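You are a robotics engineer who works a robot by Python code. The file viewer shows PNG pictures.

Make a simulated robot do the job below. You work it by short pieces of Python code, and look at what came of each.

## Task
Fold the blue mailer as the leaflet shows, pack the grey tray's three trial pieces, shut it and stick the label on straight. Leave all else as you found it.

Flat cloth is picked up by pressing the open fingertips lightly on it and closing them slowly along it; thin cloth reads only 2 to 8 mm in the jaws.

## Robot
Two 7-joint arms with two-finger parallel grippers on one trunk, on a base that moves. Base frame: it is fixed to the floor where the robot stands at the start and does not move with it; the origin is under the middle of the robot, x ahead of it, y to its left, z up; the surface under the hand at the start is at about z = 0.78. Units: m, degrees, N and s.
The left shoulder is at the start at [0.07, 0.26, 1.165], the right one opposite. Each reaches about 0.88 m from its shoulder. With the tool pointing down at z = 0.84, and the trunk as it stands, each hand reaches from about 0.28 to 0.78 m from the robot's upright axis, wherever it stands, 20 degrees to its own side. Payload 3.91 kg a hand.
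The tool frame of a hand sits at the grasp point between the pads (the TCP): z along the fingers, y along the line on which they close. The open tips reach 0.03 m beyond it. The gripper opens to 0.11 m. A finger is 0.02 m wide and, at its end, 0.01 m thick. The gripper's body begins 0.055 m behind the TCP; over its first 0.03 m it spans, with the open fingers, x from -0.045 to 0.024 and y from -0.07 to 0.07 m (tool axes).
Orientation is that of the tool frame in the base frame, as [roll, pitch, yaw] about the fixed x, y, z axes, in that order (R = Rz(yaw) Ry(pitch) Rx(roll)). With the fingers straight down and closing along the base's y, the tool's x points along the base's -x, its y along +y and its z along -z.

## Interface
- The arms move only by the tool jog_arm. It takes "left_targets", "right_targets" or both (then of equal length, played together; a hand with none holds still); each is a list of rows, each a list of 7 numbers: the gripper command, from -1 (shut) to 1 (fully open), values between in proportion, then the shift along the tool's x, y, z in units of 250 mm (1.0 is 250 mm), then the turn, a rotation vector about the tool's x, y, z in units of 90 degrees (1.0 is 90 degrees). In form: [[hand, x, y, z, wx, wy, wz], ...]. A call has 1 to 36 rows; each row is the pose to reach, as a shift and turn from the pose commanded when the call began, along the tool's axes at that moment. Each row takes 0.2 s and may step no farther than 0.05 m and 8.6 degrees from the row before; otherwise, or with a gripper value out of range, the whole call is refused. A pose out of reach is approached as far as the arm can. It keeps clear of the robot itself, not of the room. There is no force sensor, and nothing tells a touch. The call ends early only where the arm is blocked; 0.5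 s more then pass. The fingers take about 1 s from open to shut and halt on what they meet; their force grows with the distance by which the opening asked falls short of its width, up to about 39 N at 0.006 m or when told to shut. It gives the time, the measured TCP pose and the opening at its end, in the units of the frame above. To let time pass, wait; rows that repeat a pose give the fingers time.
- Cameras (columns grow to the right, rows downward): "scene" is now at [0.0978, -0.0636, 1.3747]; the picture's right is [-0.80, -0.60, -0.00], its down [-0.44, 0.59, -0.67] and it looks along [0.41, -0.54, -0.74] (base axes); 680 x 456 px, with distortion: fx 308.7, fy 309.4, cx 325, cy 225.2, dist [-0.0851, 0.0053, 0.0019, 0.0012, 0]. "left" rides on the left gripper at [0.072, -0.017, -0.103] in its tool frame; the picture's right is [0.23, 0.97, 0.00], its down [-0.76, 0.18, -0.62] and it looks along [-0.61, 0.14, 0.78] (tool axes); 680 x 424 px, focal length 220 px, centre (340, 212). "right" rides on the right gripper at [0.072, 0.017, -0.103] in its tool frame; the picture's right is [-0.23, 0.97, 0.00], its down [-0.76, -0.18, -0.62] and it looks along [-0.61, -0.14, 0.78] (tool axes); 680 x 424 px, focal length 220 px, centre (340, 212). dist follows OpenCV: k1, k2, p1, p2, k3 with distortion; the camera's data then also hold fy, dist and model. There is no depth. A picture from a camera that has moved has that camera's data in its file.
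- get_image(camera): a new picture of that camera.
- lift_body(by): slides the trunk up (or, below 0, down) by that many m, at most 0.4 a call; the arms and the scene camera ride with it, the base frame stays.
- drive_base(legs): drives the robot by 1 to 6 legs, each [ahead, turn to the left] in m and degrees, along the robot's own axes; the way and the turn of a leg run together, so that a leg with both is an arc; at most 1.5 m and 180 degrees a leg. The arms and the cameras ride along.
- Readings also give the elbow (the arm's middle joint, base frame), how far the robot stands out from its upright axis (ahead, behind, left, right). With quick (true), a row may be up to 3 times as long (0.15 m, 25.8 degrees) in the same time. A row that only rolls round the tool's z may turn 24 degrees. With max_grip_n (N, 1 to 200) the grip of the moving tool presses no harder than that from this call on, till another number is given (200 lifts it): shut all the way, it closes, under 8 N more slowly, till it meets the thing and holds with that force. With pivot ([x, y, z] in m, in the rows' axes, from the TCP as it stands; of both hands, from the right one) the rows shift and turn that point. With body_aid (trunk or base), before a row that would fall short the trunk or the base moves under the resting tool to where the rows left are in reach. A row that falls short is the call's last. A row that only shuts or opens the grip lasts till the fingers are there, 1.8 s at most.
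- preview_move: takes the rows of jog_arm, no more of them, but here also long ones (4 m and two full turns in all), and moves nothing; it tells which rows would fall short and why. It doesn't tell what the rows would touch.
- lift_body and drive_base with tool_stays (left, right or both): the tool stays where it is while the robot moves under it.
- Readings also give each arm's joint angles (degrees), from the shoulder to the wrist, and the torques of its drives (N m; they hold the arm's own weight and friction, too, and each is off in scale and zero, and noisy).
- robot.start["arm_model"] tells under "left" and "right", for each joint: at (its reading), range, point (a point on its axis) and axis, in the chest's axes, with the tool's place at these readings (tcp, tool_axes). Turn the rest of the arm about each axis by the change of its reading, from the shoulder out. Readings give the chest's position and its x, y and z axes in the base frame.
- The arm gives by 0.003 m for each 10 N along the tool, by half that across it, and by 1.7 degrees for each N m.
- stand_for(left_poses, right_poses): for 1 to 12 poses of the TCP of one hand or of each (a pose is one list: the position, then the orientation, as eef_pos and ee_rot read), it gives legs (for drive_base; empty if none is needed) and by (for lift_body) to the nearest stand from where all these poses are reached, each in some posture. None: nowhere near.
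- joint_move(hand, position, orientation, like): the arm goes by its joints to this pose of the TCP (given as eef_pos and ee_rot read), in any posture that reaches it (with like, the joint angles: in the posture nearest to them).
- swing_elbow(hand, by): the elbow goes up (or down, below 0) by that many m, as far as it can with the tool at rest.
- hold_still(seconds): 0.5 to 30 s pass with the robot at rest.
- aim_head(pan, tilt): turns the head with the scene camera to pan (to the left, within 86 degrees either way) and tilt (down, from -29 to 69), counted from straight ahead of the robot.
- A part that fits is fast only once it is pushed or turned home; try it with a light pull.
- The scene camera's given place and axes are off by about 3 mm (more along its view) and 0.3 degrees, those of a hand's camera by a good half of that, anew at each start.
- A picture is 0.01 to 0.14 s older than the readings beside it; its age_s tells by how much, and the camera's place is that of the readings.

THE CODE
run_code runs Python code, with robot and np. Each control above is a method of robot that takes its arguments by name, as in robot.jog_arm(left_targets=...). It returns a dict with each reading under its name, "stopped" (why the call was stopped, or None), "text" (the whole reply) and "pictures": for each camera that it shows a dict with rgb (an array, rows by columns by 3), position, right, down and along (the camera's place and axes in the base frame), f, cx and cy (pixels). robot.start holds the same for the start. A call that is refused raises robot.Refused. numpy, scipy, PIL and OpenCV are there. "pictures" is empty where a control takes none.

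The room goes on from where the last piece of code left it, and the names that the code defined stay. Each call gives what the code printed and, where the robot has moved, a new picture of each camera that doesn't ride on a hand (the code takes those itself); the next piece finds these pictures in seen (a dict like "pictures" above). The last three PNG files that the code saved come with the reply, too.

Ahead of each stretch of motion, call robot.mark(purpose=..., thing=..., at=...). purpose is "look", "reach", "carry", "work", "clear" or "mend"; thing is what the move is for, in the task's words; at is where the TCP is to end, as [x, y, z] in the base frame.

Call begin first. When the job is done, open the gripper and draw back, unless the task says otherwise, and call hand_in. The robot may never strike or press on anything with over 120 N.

Request:
begin()

```text
The code runs in /workdir/runs/start0.
time_s: 0.0
left_eef_pos: [0.4551, -0.0381, 1.0208]
left_ee_rot: [-180.0, 0.0, -180.0]
left_width: 0.11
left_joint angles: [135.0, -11.9, -128.7, 99.4, -34.9, 36.3, -155.9]
left_joint torques: [22.69, 10.73, 3.75, -4.8, 0.03, 0.0, 0.16]
left_elbow: [0.3423, 0.1585, 1.4091]
right_eef_pos: [0.3388, -0.4893, 0.9291]
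right_ee_rot: [-180.0, -0.1, 180.0]
right_width: 0.1098
right_joint angles: [-24.6, 111.1, 11.9, 128.9, -67.2, 6.2, 136.9]
right_joint torques: [10.63, 11.28, 6.75, -0.87, 0.11, -0.17, -0.04]
right_elbow: [0.1569, -0.6111, 1.2777]
trunk travel left (down, up): [-0.675, 0.265]
robot x, y, heading: [-0.0005, 0.0009, -0.2]
stands out: [0.508, 0.284, 0.327, 0.693]
chest position: [0.0008, 0.0012, 1.1647]
chest axes: [[1.0, 0.0, -0.0001], [0.0, 1.0, 0.0003], [0.0001, -0.0003, 1.0]]
head pan, tilt: [-53.0, 47.6]
at 0 s; pictures: scene
```

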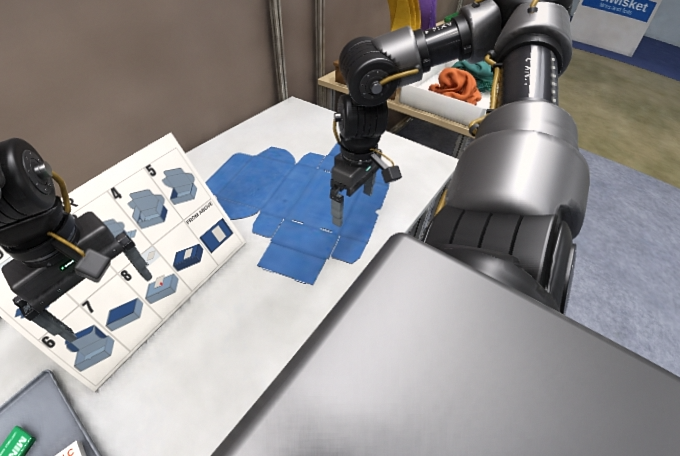

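```python
from PIL import Image
import json
print(robot.start.keys())
print({k:v for k,v in robot.start.items() if k not in ('pictures','text')})
def save(p,name,scale=2):
    im=Image.fromarray(p['rgb'])
    if scale!=1: im=im.resize((int(im.width*scale),int(im.height*scale)),Image.LANCZOS)
    im.save(name)
P={}
for c in ['scene','left','right']:
    r=robot.get_image(camera=c)
    p=r['pictures'][c]
    P[c]=p
    print(c,{k:v for k,v in p.items() if k!='rgb'})
    save(p,c+'.png')
```

```text
dict_keys(['stopped', 'text', 'time_s', 'left_eef_pos', 'left_ee_rot', 'left_width', 'left_joint angles', 'left_joint torques', 'left_elbow', 'right_eef_pos', 'right_ee_rot', 'right_width', 'right_joint angles', 'right_joint torques', 'right_elbow', 'trunk travel left (down, up)', 'robot x, y, heading', 'stands out', 'chest position', 'chest axes', 'head pan, tilt', 'pictures', 'arm_model'])
{'stopped': None, 'time_s': 0.0, 'left_eef_pos': [0.4551, -0.0381, 1.0208], 'left_ee_rot': [-180.0, 0.0, -180.0], 'left_width': 0.11, 'left_joint angles': [135.0, -11.9, -128.7, 99.4, -34.9, 36.3, -155.9], 'left_joint torques': [22.69, 10.73, 3.75, -4.8, 0.03, 0.0, 0.16], 'left_elbow': [0.3423, 0.1585, 1.4091], 'right_eef_pos': [0.3388, -0.4893, 0.9291], 'right_ee_rot': [-180.0, -0.1, 180.0], 'right_width': 0.1098, 'right_joint angles': [-24.6, 111.1, 11.9, 128.9, -67.2, 6.2, 136.9], 'right_joint torques': [10.63, 11.28, 6.75, -0.87, 0.11, -0.17, -0.04], 'right_elbow': [0.1569, -0.6111, 1.2777], 'trunk travel left (down, up)': [-0.675, 0.265], 'robot x, y, heading': [-0.0005, 0.0009, -0.2], 'stands out': [0.508, 0.284, 0.327, 0.693], 'chest position': [0.0008, 0.0012, 1.1647], 'chest axes': [[1.0, 0.0, -0.0001], [0.0, 1.0, 0.0003], [0.0001, -0.0003, 1.0]], 'head pan, tilt': [-53.0, 47.6], 'arm_model':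 {'left': {'at': [134.98, -11.95, -128.67, 99.38, -34.88, 36.29, -155.92], 'range': [[-66.0, 170.0], [-23.0, 147.0], [-147.0, 147.0], [2.0, 144.0], [-84.0, 84.0], [-115.0, 115.0], [-172.0, 172.0]], 'point': [[0.0698, 0.1881, 0.0], [0.0698, 0.2605, 0.0], [0.1484, 0.237, 0.0785], [0.3418, 0.1585, 0.2445], [0.4135, -0.0188, 0.1094], [0.4554, -0.0375, 0.0469], [0.4554, -0.0375, -0.0081]], 'axis': [[0.0, -1.0, 0.0003], [-0.7069, 0.0002, 0.7073], [-0.692, 0.2068, -0.6917], [0.6434, 0.6112, -0.4609], [-0.7361, 0.3285, -0.5918], [0.4076, 0.9132, 0.0], [0.0001, 0.0, 1.0]], 'slides': [False, False, False, False, False, False, False], 'tcp': [0.4554, -0.0375, -0.1431], 'tool_axes': [[-1.0, -0.0005, 0.0001], [-0.0005, 1.0, 0.0], [-0.0001, 0.0, -1.0]]}, 'right': {'at': [-24.63, 111.06, 11.92, 128.88, -67.17, 6.22, 136.89], 'range': [[-66.0, 170.0], [-23.0, 147.0], [-147.0, 147.0], [2.0, 144.0], [-84.0, 84.0], [-115.0, 115.0], [-172.0, 172.0]], 'point': [[0.0698, -0.1875, 0.0001], [0.0698, -0.2598, 0.0002], [0.0868, -0.3657, 0.0373], [0.1566, -0.6106, 0.1167], [0.3325, -0.4824, 0.0304], [0.3386, -0.4882, -0.0466], [0.3386, -0.4882, -0.1016]], 'axis': [[0.0, -1.0, 0.0003], [-0.9091, 0.0001, 0.4166], [0.1497, -0.9331, 0.327], [0.1926, 0.3519, 0.916], [0.7252, -0.6799, 0.1087], [0.6839, 0.7295, -0.0004], [0.0, -0.0005, -1.0]], 'slides': [False, False, False, False, False, False, False], 'tcp': [0.3386, -0.4883, -0.2366], 'tool_axes': [[-1.0, 0.0007, 0.0], [0.0007, 1.0, -0.0005], [0.0, -0.0005, -1.0]]}}}
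scene {'position': array([ 0.0978, -0.0636,  1.3747]), 'right': array([-7.986e-01, -6.019e-01, -1.000e-04]), 'down': array([-0.4447,  0.5902, -0.6737]), 'along': array([ 0.4055, -0.538 , -0.739 ]), 'f': 308.7, 'cx': 325.0, 'cy': 225.2, 'fy': 309.4, 'dist': array([-0.0851,  0.0053,  0.0019,  0.0012,  0.    ]), 'model': 'radial', 'age_s': 0.035}
left {'position': array([ 0.384 , -0.0532,  1.1258]), 'right': array([-2.285e-01,  9.735e-01, -6.000e-04]), 'down': array([0.7622, 0.1793, 0.622 ]), 'along': array([ 0.6058,  0.1416, -0.783 ]), 'f': 220.5, 'cx': 340.0, 'cy': 212.0, 'age_s': 0.021}
right {'position': array([ 0.2663, -0.4719,  1.0308]), 'right': array([ 2.284e-01,  9.736e-01, -3.000e-04]), 'down': array([ 0.7605, -0.1782,  0.6245]), 'along': array([ 0.6079, -0.1429, -0.7811]), 'f': 220.5, 'cx': 340.0, 'cy': 212.0, 'age_s': 0.036}
at 0 s; pictures: scene.png, left.png, right.png
```

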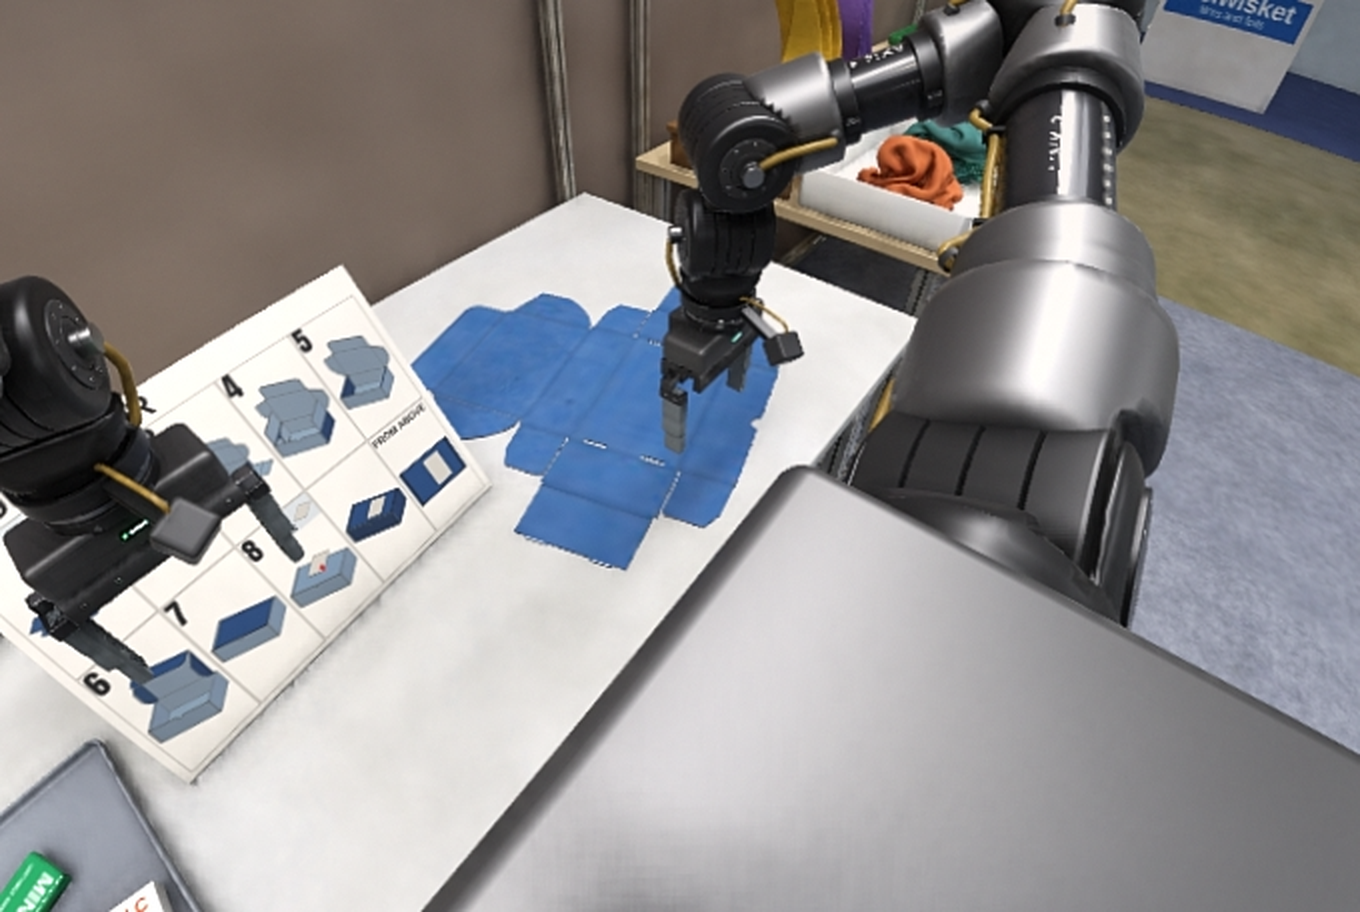

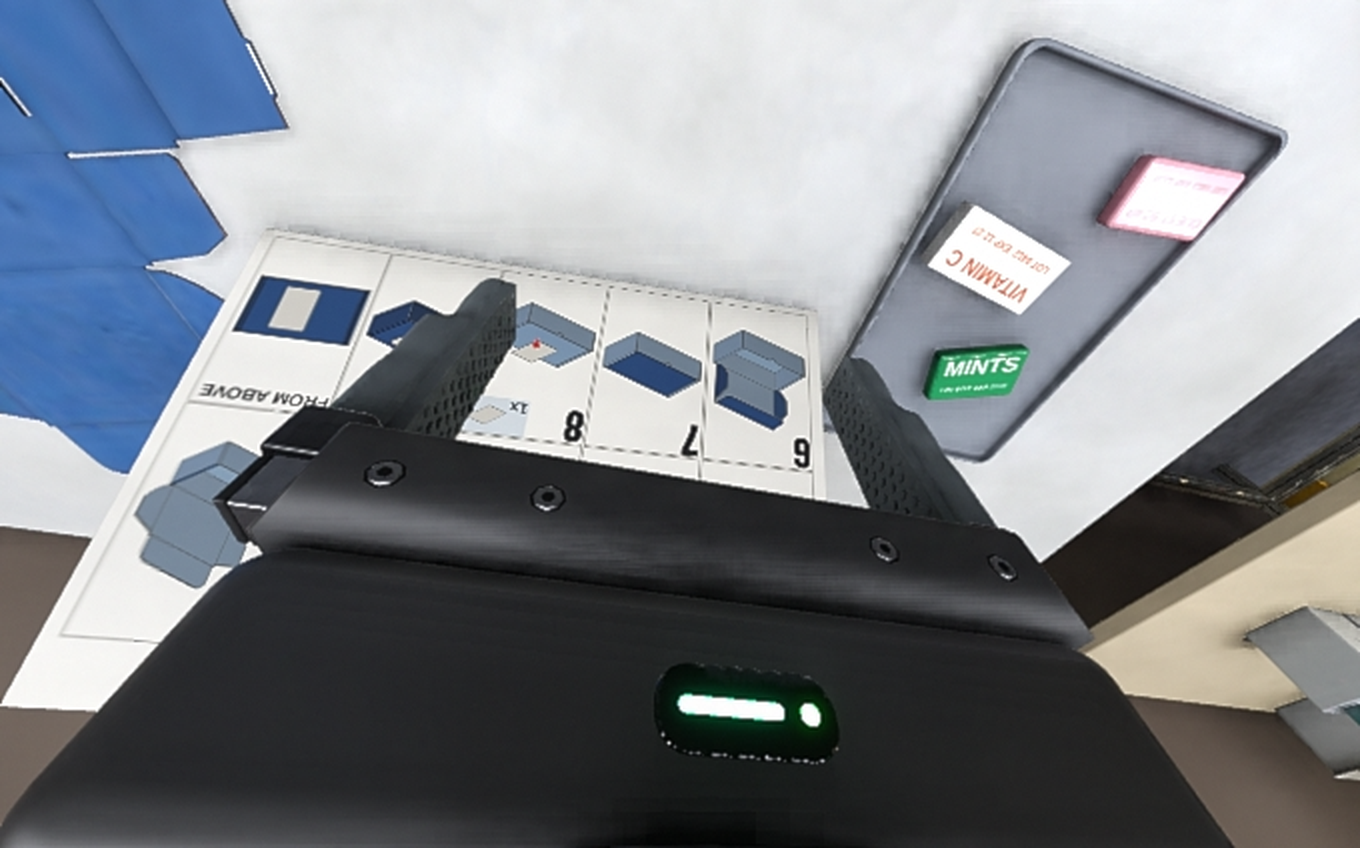

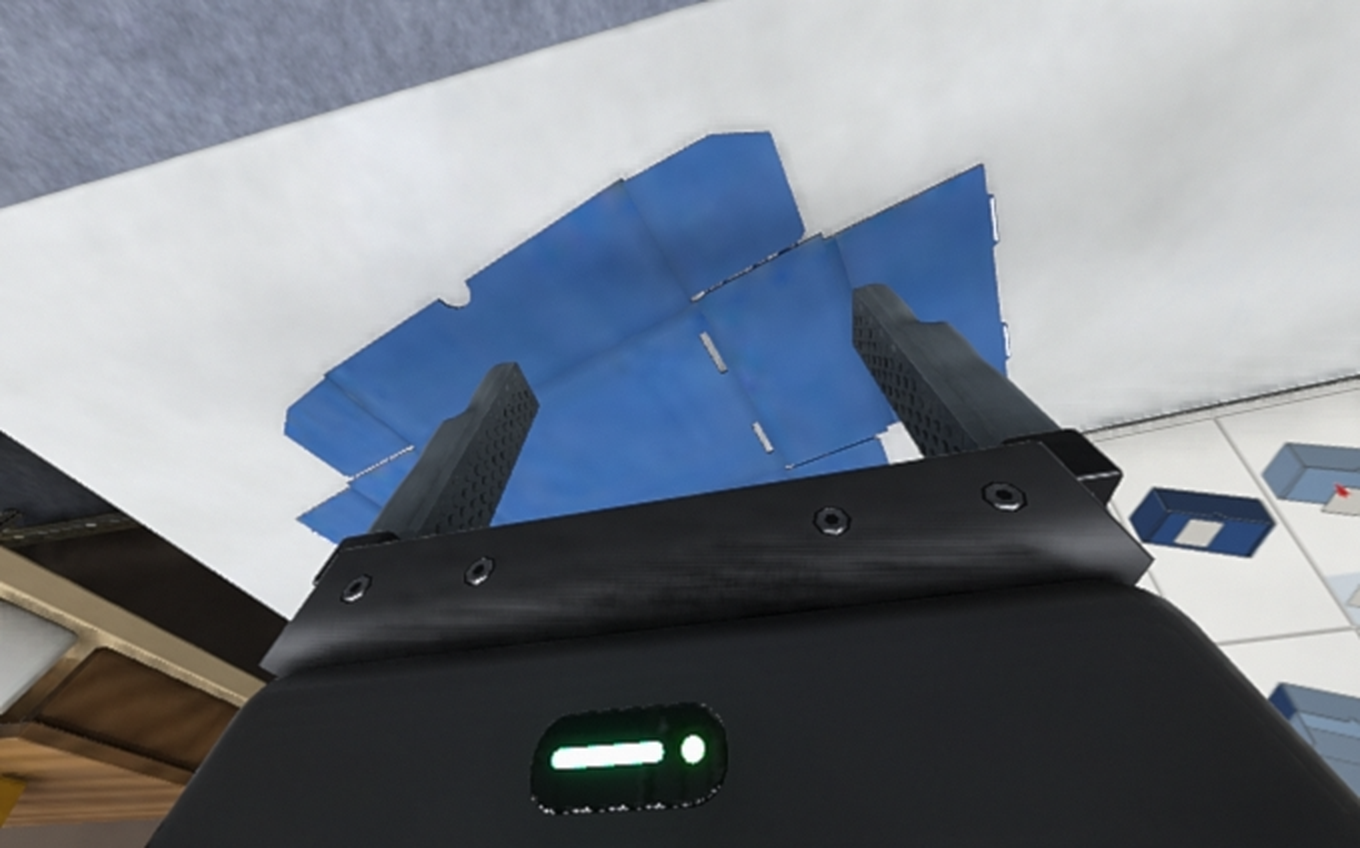

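```python
robot.mark(purpose="look", thing="leaflet and grey tray", at=[0.4551,-0.0381,1.0208])
r=robot.aim_head(pan=5, tilt=42)
print(r['text'])
p=robot.get_image(camera='scene')['pictures']['scene']; P['s1']=p
save(p,'scene.png')
```

```text
time_s: 1.7
left_eef_pos: [0.4551, -0.0381, 1.0208]
left_ee_rot: [-180.0, 0.0, -180.0]
left_width: 0.11
left_joint angles: [135.0, -11.9, -128.7, 99.4, -34.9, 36.3, -155.9]
left_joint torques: [22.89, 10.45, 3.77, -4.88, 0.02, 0.09, 0.14]
left_elbow: [0.3423, 0.1585, 1.4091]
right_eef_pos: [0.3388, -0.4893, 0.9291]
right_ee_rot: [-180.0, -0.1, 180.0]
right_width: 0.1098
right_joint angles: [-24.6, 111.1, 11.9, 128.9, -67.2, 6.2, 136.9]
right_joint torques: [10.73, 11.03, 6.93, -0.74, 0.11, -0.22, -0.09]
right_elbow: [0.1569, -0.6111, 1.2777]
trunk travel left (down, up): [-0.675, 0.265]
robot x, y, heading: [-0.0005, 0.0009, -0.2]
stands out: [0.508, 0.284, 0.327, 0.693]
chest position: [0.0008, 0.0012, 1.1647]
chest axes: [[1.0, 0.0, -0.0001], [0.0, 1.0, 0.0003], [0.0001, -0.0003, 1.0]]
head pan, tilt: [5.0, 41.9]
at 2 s; pictures: scene, scene.png
```

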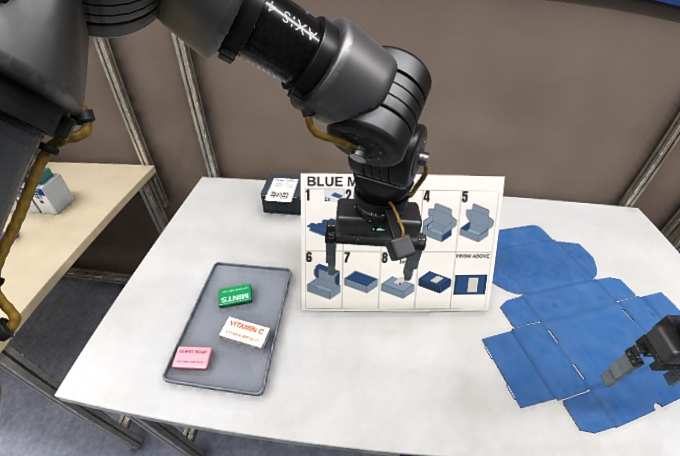

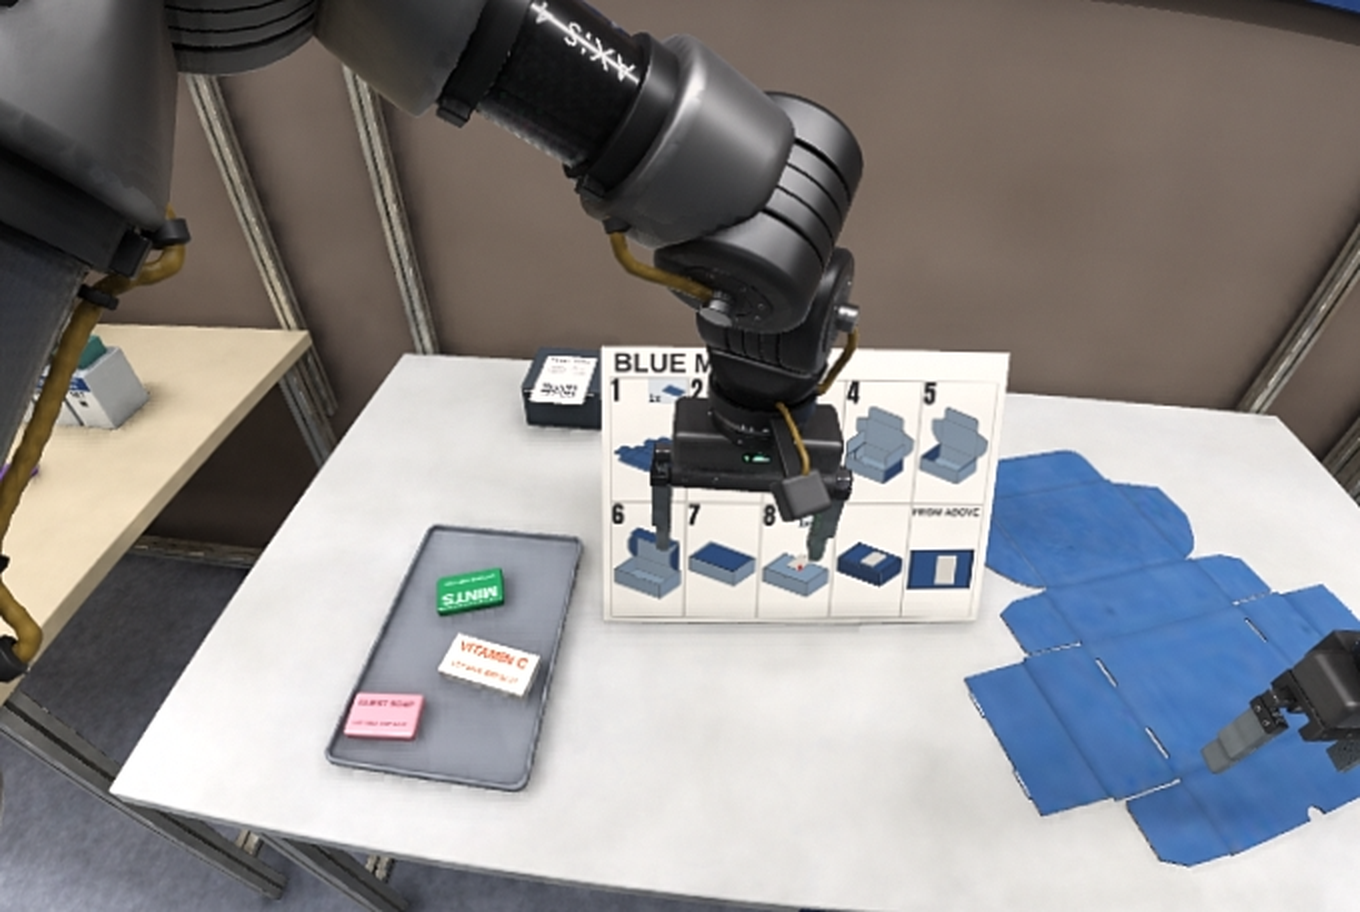

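```python
import cv2
from scipy.spatial.transform import Rotation as Rot
def proj(p,X):
    X=np.asarray(X,float); d=X-p['position']
    z=d@p['along']; x=(d@p['right'])/z; y=(d@p['down'])/z
    if 'dist' in p:
        k1,k2,p1,p2,k3=p['dist']; r2=x*x+y*y
        rad=1+k1*r2+k2*r2**2+k3*r2**3
        x,y=x*rad+2*p1*x*y+p2*(r2+2*x*x), y*rad+p1*(r2+2*y*y)+2*p2*x*y
    return np.stack([p['f']*x+p['cx'],p.get('fy',p['f'])*y+p['cy']],-1)
def ray(p,u,v):
    x=(u-p['cx'])/p['f']; y=(v-p['cy'])/p.get('fy',p['f'])
    if 'dist' in p:
        K=np.eye(3); 
        xy=cv2.undistortPointsIter(np.array([[[x,y]]],float),K,np.array(p['dist'],float),None,None,(3,100,1e-10))[0,0]; x,y=xy
    d=p['along']+x*p['right']+y*p['down']; return d/np.linalg.norm(d)
def onz(p,u,v,z=0.78):
    d=ray(p,u,v); t=(z-p['position'][2])/d[2]; return p['position']+t*d
def tri(*obs):
    A=np.zeros((3,3));b=np.zeros(3)
    for p,u,v in obs:
        d=ray(p,u,v); M=np.eye(3)-np.outer(d,d); A+=M; b+=M@p['position']
    X=np.linalg.solve(A,b)
    return X,[np.round(proj(p,X)-[u,v],2) for p,u,v in obs]
def plane_view(p,O,ex,ey,w,h,res):
    # image col along ex, row along ey
    u,v=np.meshgrid(np.arange(int(w/res))*res,np.arange(int(h/res))*res)
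    X=np.asarray(O)+u[...,None]*np.asarray(ex)+v[...,None]*np.asarray(ey)
    uv=proj(p,X).astype(np.float32)
    d=X-p['position']; z=d@p['along']
    bad=(z<=0.01)|(np.hypot(d@p['right'],d@p['down'])/np.maximum(z,1e-6)>(1.75 if 'dist' in p else 9))
    uv[bad]=-10
    return cv2.remap(p['rgb'],uv[...,0],uv[...,1],cv2.INTER_CUBIC)
def topview(p,x0,x1,y0,y1,z=0.78,res=0.001,grid=0.05):
    im=plane_view(p,[x1,y1,z],[0,-1,0],[-1,0,0],y1-y0,x1-x0,res).copy()
    if grid:
        for x in np.arange(np.ceil(x0/grid)*grid,x1,grid):
            r=int(round((x1-x)/res)); cv2.line(im,(0,r),(12,r),(255,0,0),1); cv2.putText(im,'%.2f'%x,(14,r+4),0,0.4,(255,0,0),1)
        for y in np.arange(np.ceil(y0/grid)*grid,y1,grid):
            c=int(round((y1-y)/res)); cv2.line(im,(c,0),(c,12),(255,0,0),1); cv2.putText(im,'%.2f'%y,(c-18,24),0,0.4,(255,0,0),1)
    return im
def crop(p,x0,y0,x1,y1,s,name=None):
    im=Image.fromarray(p['rgb']).crop((x0,y0,x1,y1)).resize((int((x1-x0)*s),int((y1-y0)*s)),Image.BICUBIC)
    if name: im.save(name)
    return im
Image.fromarray(topview(P['s1'],0.1,0.95,-0.8,0.6)).save('a.png')
Image.fromarray(topview(P['scene'],0.1,0.95,-1.0,0.3)).save('b.png')
crop(P['s1'],240,160,520,320,5,'c.png')
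```

```text
at 2 s; pictures: a.png, b.png, c.png
```

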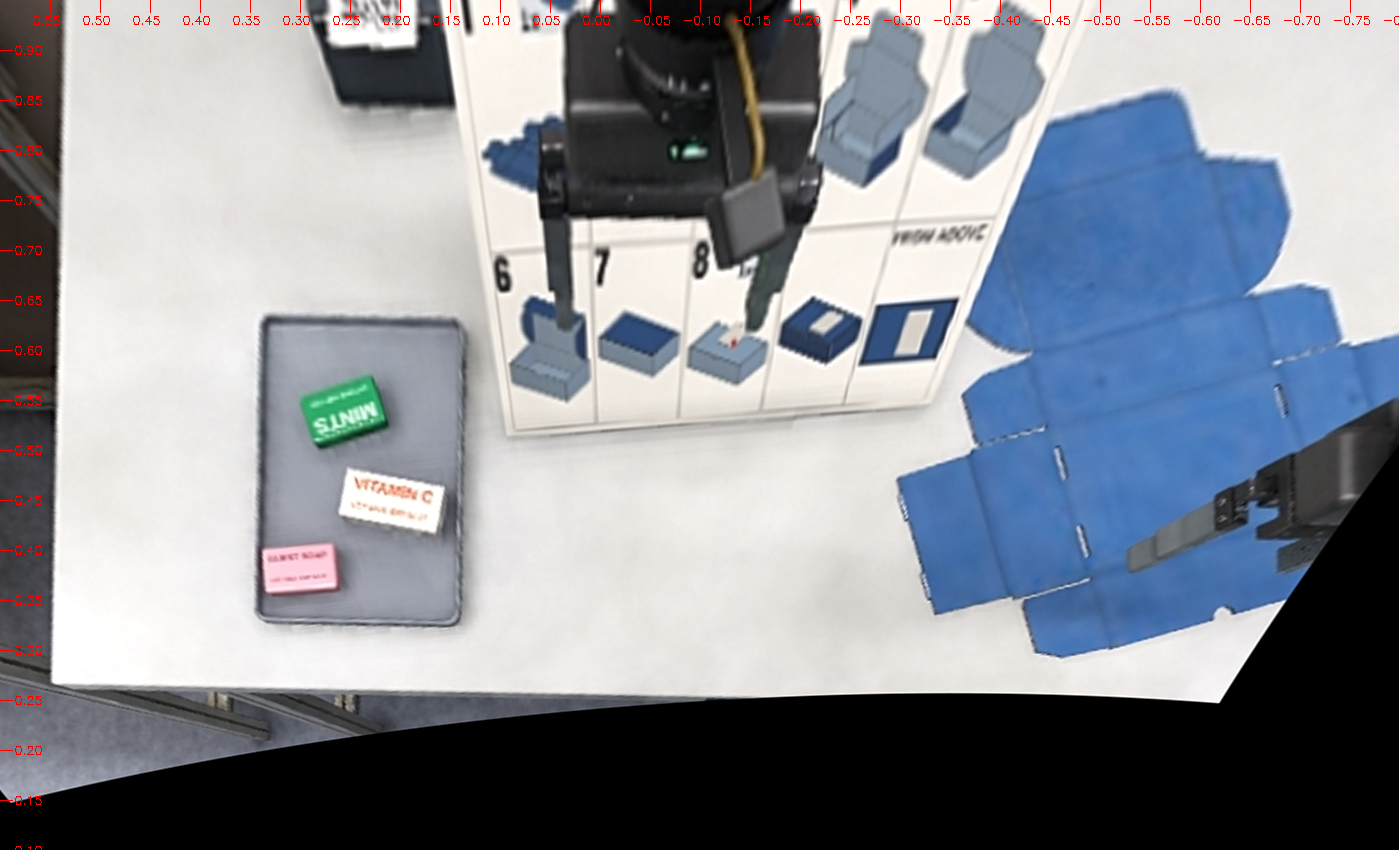

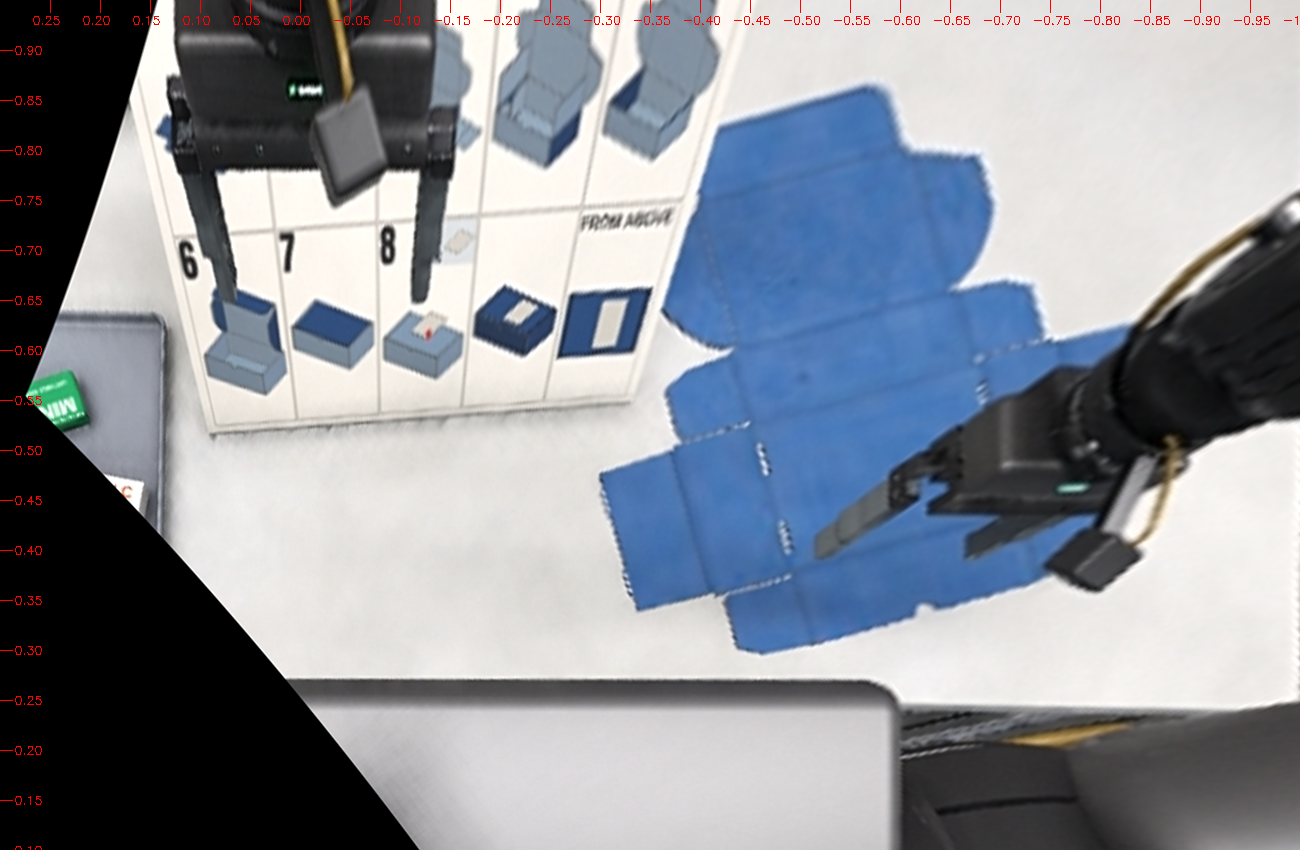

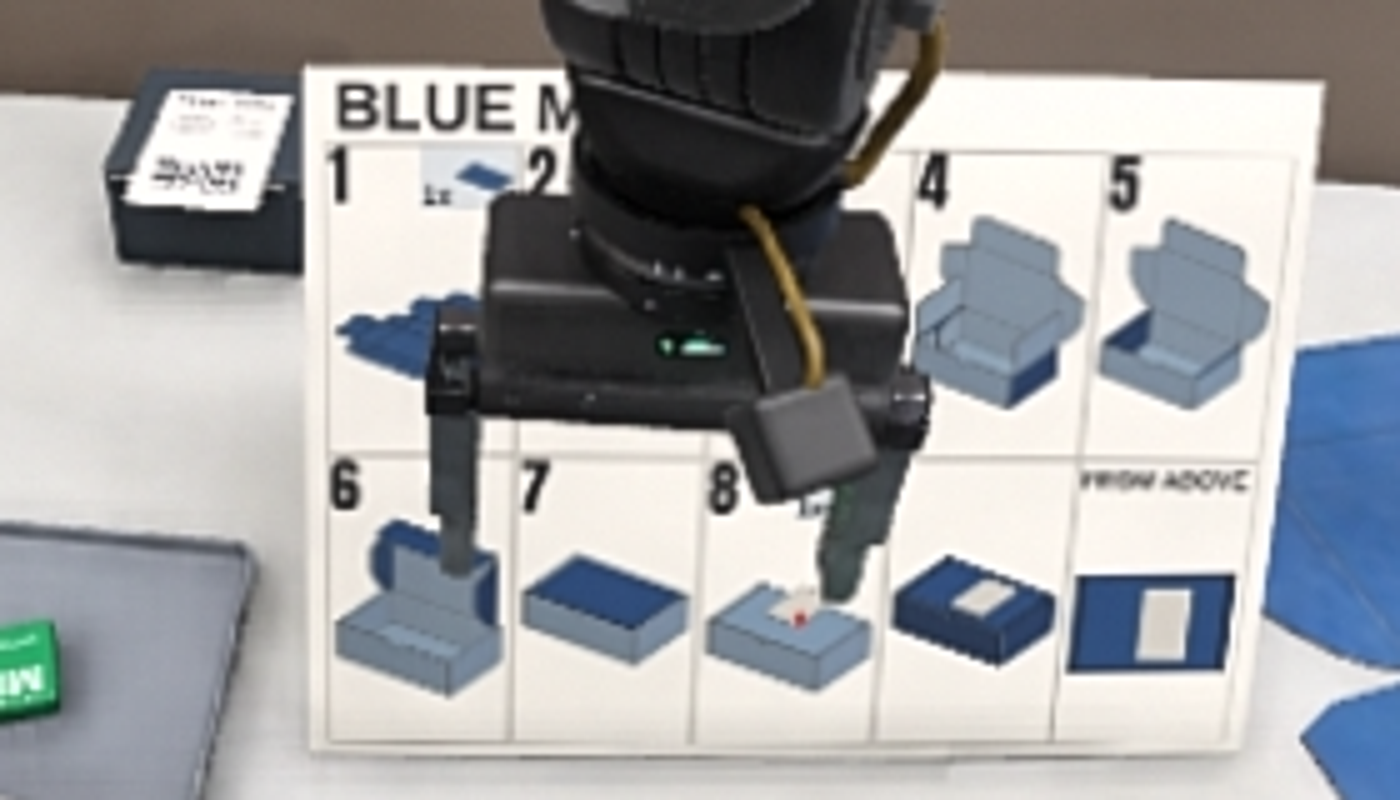

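```python
import time
def R_of(rpy): return Rot.from_euler('xyz',rpy,degrees=True).as_matrix()
def rpy_of(R): return Rot.from_matrix(R).as_euler('xyz',degrees=True)
S={'last':robot.start}
CMD={}
GR={'left':1.0,'right':1.0}
def sync(r,hands=('left','right')):
    for h in hands: CMD[h]=(np.array(r[h+'_eef_pos'],float),R_of(r[h+'_ee_rot']))
sync(r)
S['last']=r
def g_of(w): return float(np.clip(w/0.11*2-1,-1,1))
def show(r):
    print('t',r['time_s'],'stopped',r['stopped'])
    for h in ('left','right'):
        e=np.array(r[h+'_eef_pos'])-CMD[h][0]
        ea=np.degrees(Rot.from_matrix(R_of(r[h+'_ee_rot'])@CMD[h][1].T).as_rotvec())
        print(' ',h,r[h+'_eef_pos'],r[h+'_ee_rot'],'w',r[h+'_width'],'err mm',np.round(e*1000,1),'deg',np.round(ea,1))
        print('     q',r[h+'_joint angles'],'tq',r[h+'_joint torques'],'elb',r[h+'_elbow'])
    print('  base',r['robot x, y, heading'],'chest',r['chest position'],'out',r['stands out'])
def rows_of(h,poses):
    p0,R0=CMD[h]; rows=[]
    for p,R,g in poses:
        d=R0.T@(np.asarray(p)-p0)/0.25
        w=np.degrees(Rot.from_matrix(R0.T@R).as_rotvec())/90
        rows.append([float(g),*map(float,d),*map(float,w)])
    return rows
def seg(a,b,n,ease=False):
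    (p0,R0,g0),(p1,R1,g1)=a,b
    w=Rot.from_matrix(R1@R0.T).as_rotvec(); out=[]
    for i in range(1,n+1):
        t=i/n
        if ease: t=0.5*t+0.5*(3*t*t-2*t**3)
        out.append((np.asarray(p0)+(np.asarray(p1)-p0)*t,Rot.from_rotvec(w*t).as_matrix()@R0,g0+(g1-g0)*t))
    return out
def nsteps(a,b,v=0.04,w=7.5):
    d=np.linalg.norm(np.asarray(b[0])-a[0]); an=np.degrees(np.linalg.norm(Rot.from_matrix(b[1]@a[1].T).as_rotvec()))
    return max(1,int(np.ceil(d/v-1e-9)),int(np.ceil(an/w-1e-9)))
def cur(h): return (CMD[h][0].copy(),CMD[h][1].copy(),GR[h])
def path(h,wps,start=None):
    # wps: (p,R,g[,v]) ; None keeps the last
    a=start or cur(h); out=[]
    for wp in wps:
        b=(a[0] if wp[0] is None else np.asarray(wp[0],float), a[1] if wp[1] is None else wp[1], a[2] if wp[2] is None else wp[2])
        v=wp[3] if len(wp)>3 else 0.04
        out+=seg(a,b,nsteps(a,b,v)); a=b
    return out
def play(left=None,right=None,quiet=False,**kw):
    L={'left':left,'right':right}; L={h:list(v) for h,v in L.items() if v}
    n=max(len(v) for v in L.values())
    for h in L: L[h]+= [L[h][-1]]*(n-len(L[h]))
    k=int(np.ceil(n/36)); m=int(np.ceil(n/k))
    for i in range(0,n,m):
        args={h+'_targets':rows_of(h,v[i:i+m]) for h,v in L.items()}
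        r=robot.jog_arm(**args,**kw); S['last']=r
        for h,v in L.items():
            p,R,g=v[i:i+m][-1]; CMD[h]=(np.array(p,float),R); GR[h]=g
        if r['stopped']:
            print(r['text']); show(r); return r
    if not quiet: show(r)
    return r
def snap(c,name=None,s=2):
    p=robot.get_image(camera=c)['pictures'][c]
    if name: P[name]=p; save(p,name+'.png',s)
    return p
RD=R_of([180,0,180])
robot.mark(purpose="look", thing="leaflet", at=[0.36,0.24,1.08])
r=play(left=path('left',[([0.36,0.24,1.08],RD,1.0)]))
print(r['text'])
p=snap('scene','s2'); crop(p,240,160,520,320,5,'c.png')
p=snap('left','l2')
```

```text
t 3.9 stopped None
  left [0.3618, 0.2384, 1.0799] [179.9, 0.0, -180.0] w 0.11 err mm [ 1.8 -1.6 -0.1] deg [0.1 0.  0. ]
     q [145.2, 35.4, -121.9, 139.0, -59.3, 31.1, -170.4] tq [16.45, -6.5, 5.75, -3.66, -0.07, 0.25, 0.21] elb [0.2687, 0.4569, 1.4207]
  right [0.3394, -0.49, 0.9263] [179.9, -0.1, 179.9] w 0.1098 err mm [ 0.6 -0.7 -2.8] deg [ 0.1 -0.  -0.1]
     q [-24.8, 111.0, 11.9, 128.8, -67.1, 6.1, 136.8] tq [10.67, 11.38, 6.94, -0.67, 0.16, -0.12, -0.15] elb [0.1569, -0.6111, 1.2777]
  base [-0.0005, 0.0009, -0.2] chest [-0.0002, -0.0016, 1.1651] out [0.409, 0.284, 0.534, 0.695]
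time_s: 3.9
left_eef_pos: [0.3618, 0.2384, 1.0799]
left_ee_rot: [179.9, 0.0, -180.0]
left_width: 0.11
left_joint angles: [145.2, 35.4, -121.9, 139.0, -59.3, 31.1, -170.4]
left_joint torques: [16.45, -6.5, 5.75, -3.66, -0.07, 0.25, 0.21]
left_elbow: [0.2687, 0.4569, 1.4207]
right_eef_pos: [0.3394, -0.49, 0.9263]
right_ee_rot: [179.9, -0.1, 179.9]
right_width: 0.1098
right_joint angles: [-24.8, 111.0, 11.9, 128.8, -67.1, 6.1, 136.8]
right_joint torques: [10.67, 11.38, 6.94, -0.67, 0.16, -0.12, -0.15]
right_elbow: [0.1569, -0.6111, 1.2777]
left joints allow a turn about the tool's z of: [0.0, -340.0]
trunk travel left (down, up): [-0.675, 0.265]
robot x, y, heading: [-0.0005, 0.0009, -0.2]
stands out: [0.409, 0.284, 0.534, 0.695]
chest position: [-0.0002, -0.0016, 1.1651]
chest axes: [[1.0, -0.0001, -0.0005], [0.0001, 1.0, 0.0015], [0.0005, -0.0015, 1.0]]
head pan, tilt: [5.0, 41.9]
at 4 s; pictures: scene, s2.png, c.png, l2.png
```

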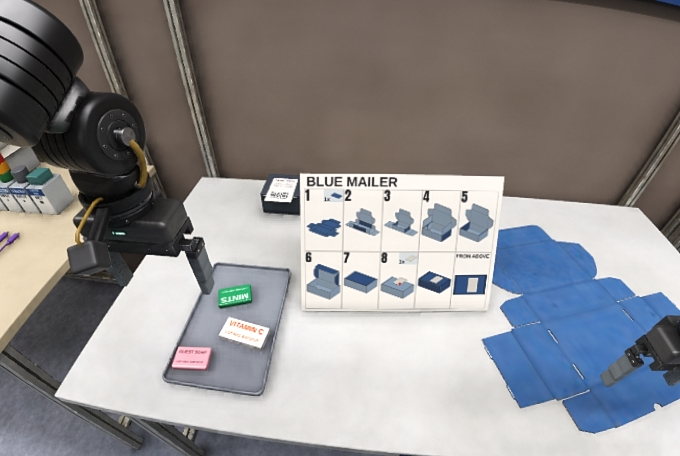

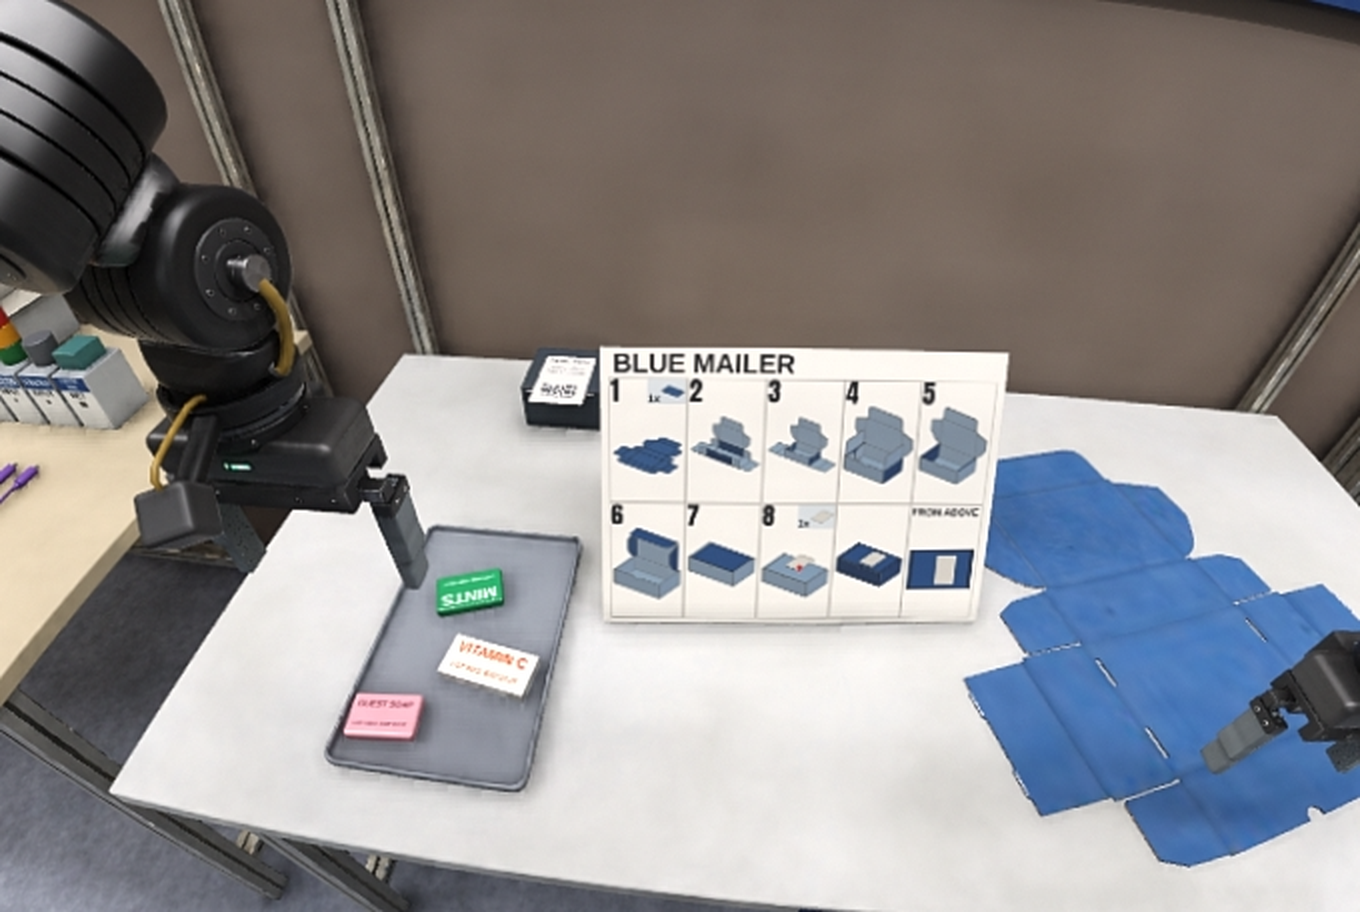

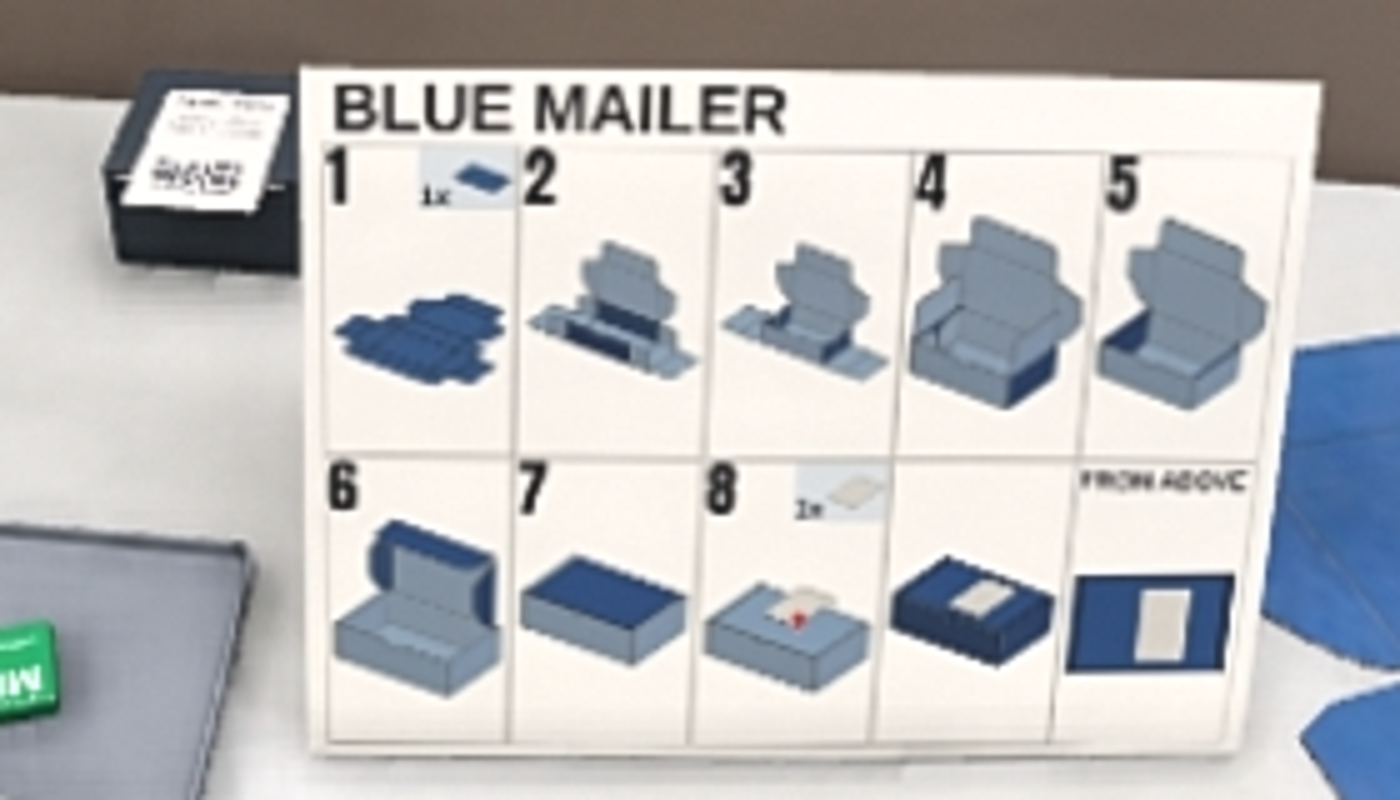

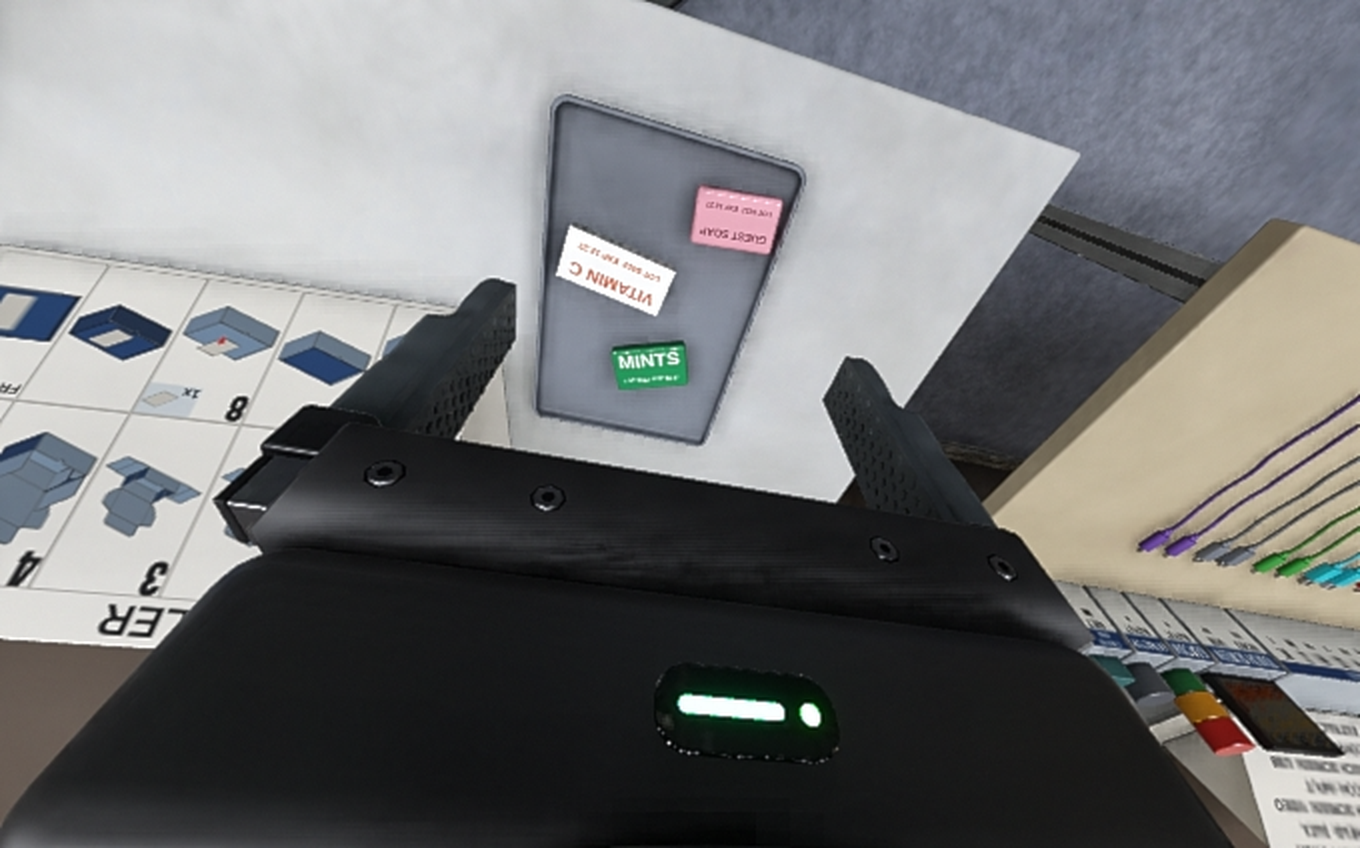

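```python
pr=snap('right'); P['r2']=pr
Image.fromarray(topview(pr,0.22,0.62,-0.92,-0.25,res=0.0005)).save('a.png')
Image.fromarray(topview(P['left'],0.22,0.92,-0.92,-0.25,res=0.0007)).save('b.png')
Image.fromarray(topview(P['s2'],0.22,0.92,-0.92,-0.25,res=0.0007)).save('c.png')
```

```text
at 4 s; pictures: a.png, b.png, c.png
```

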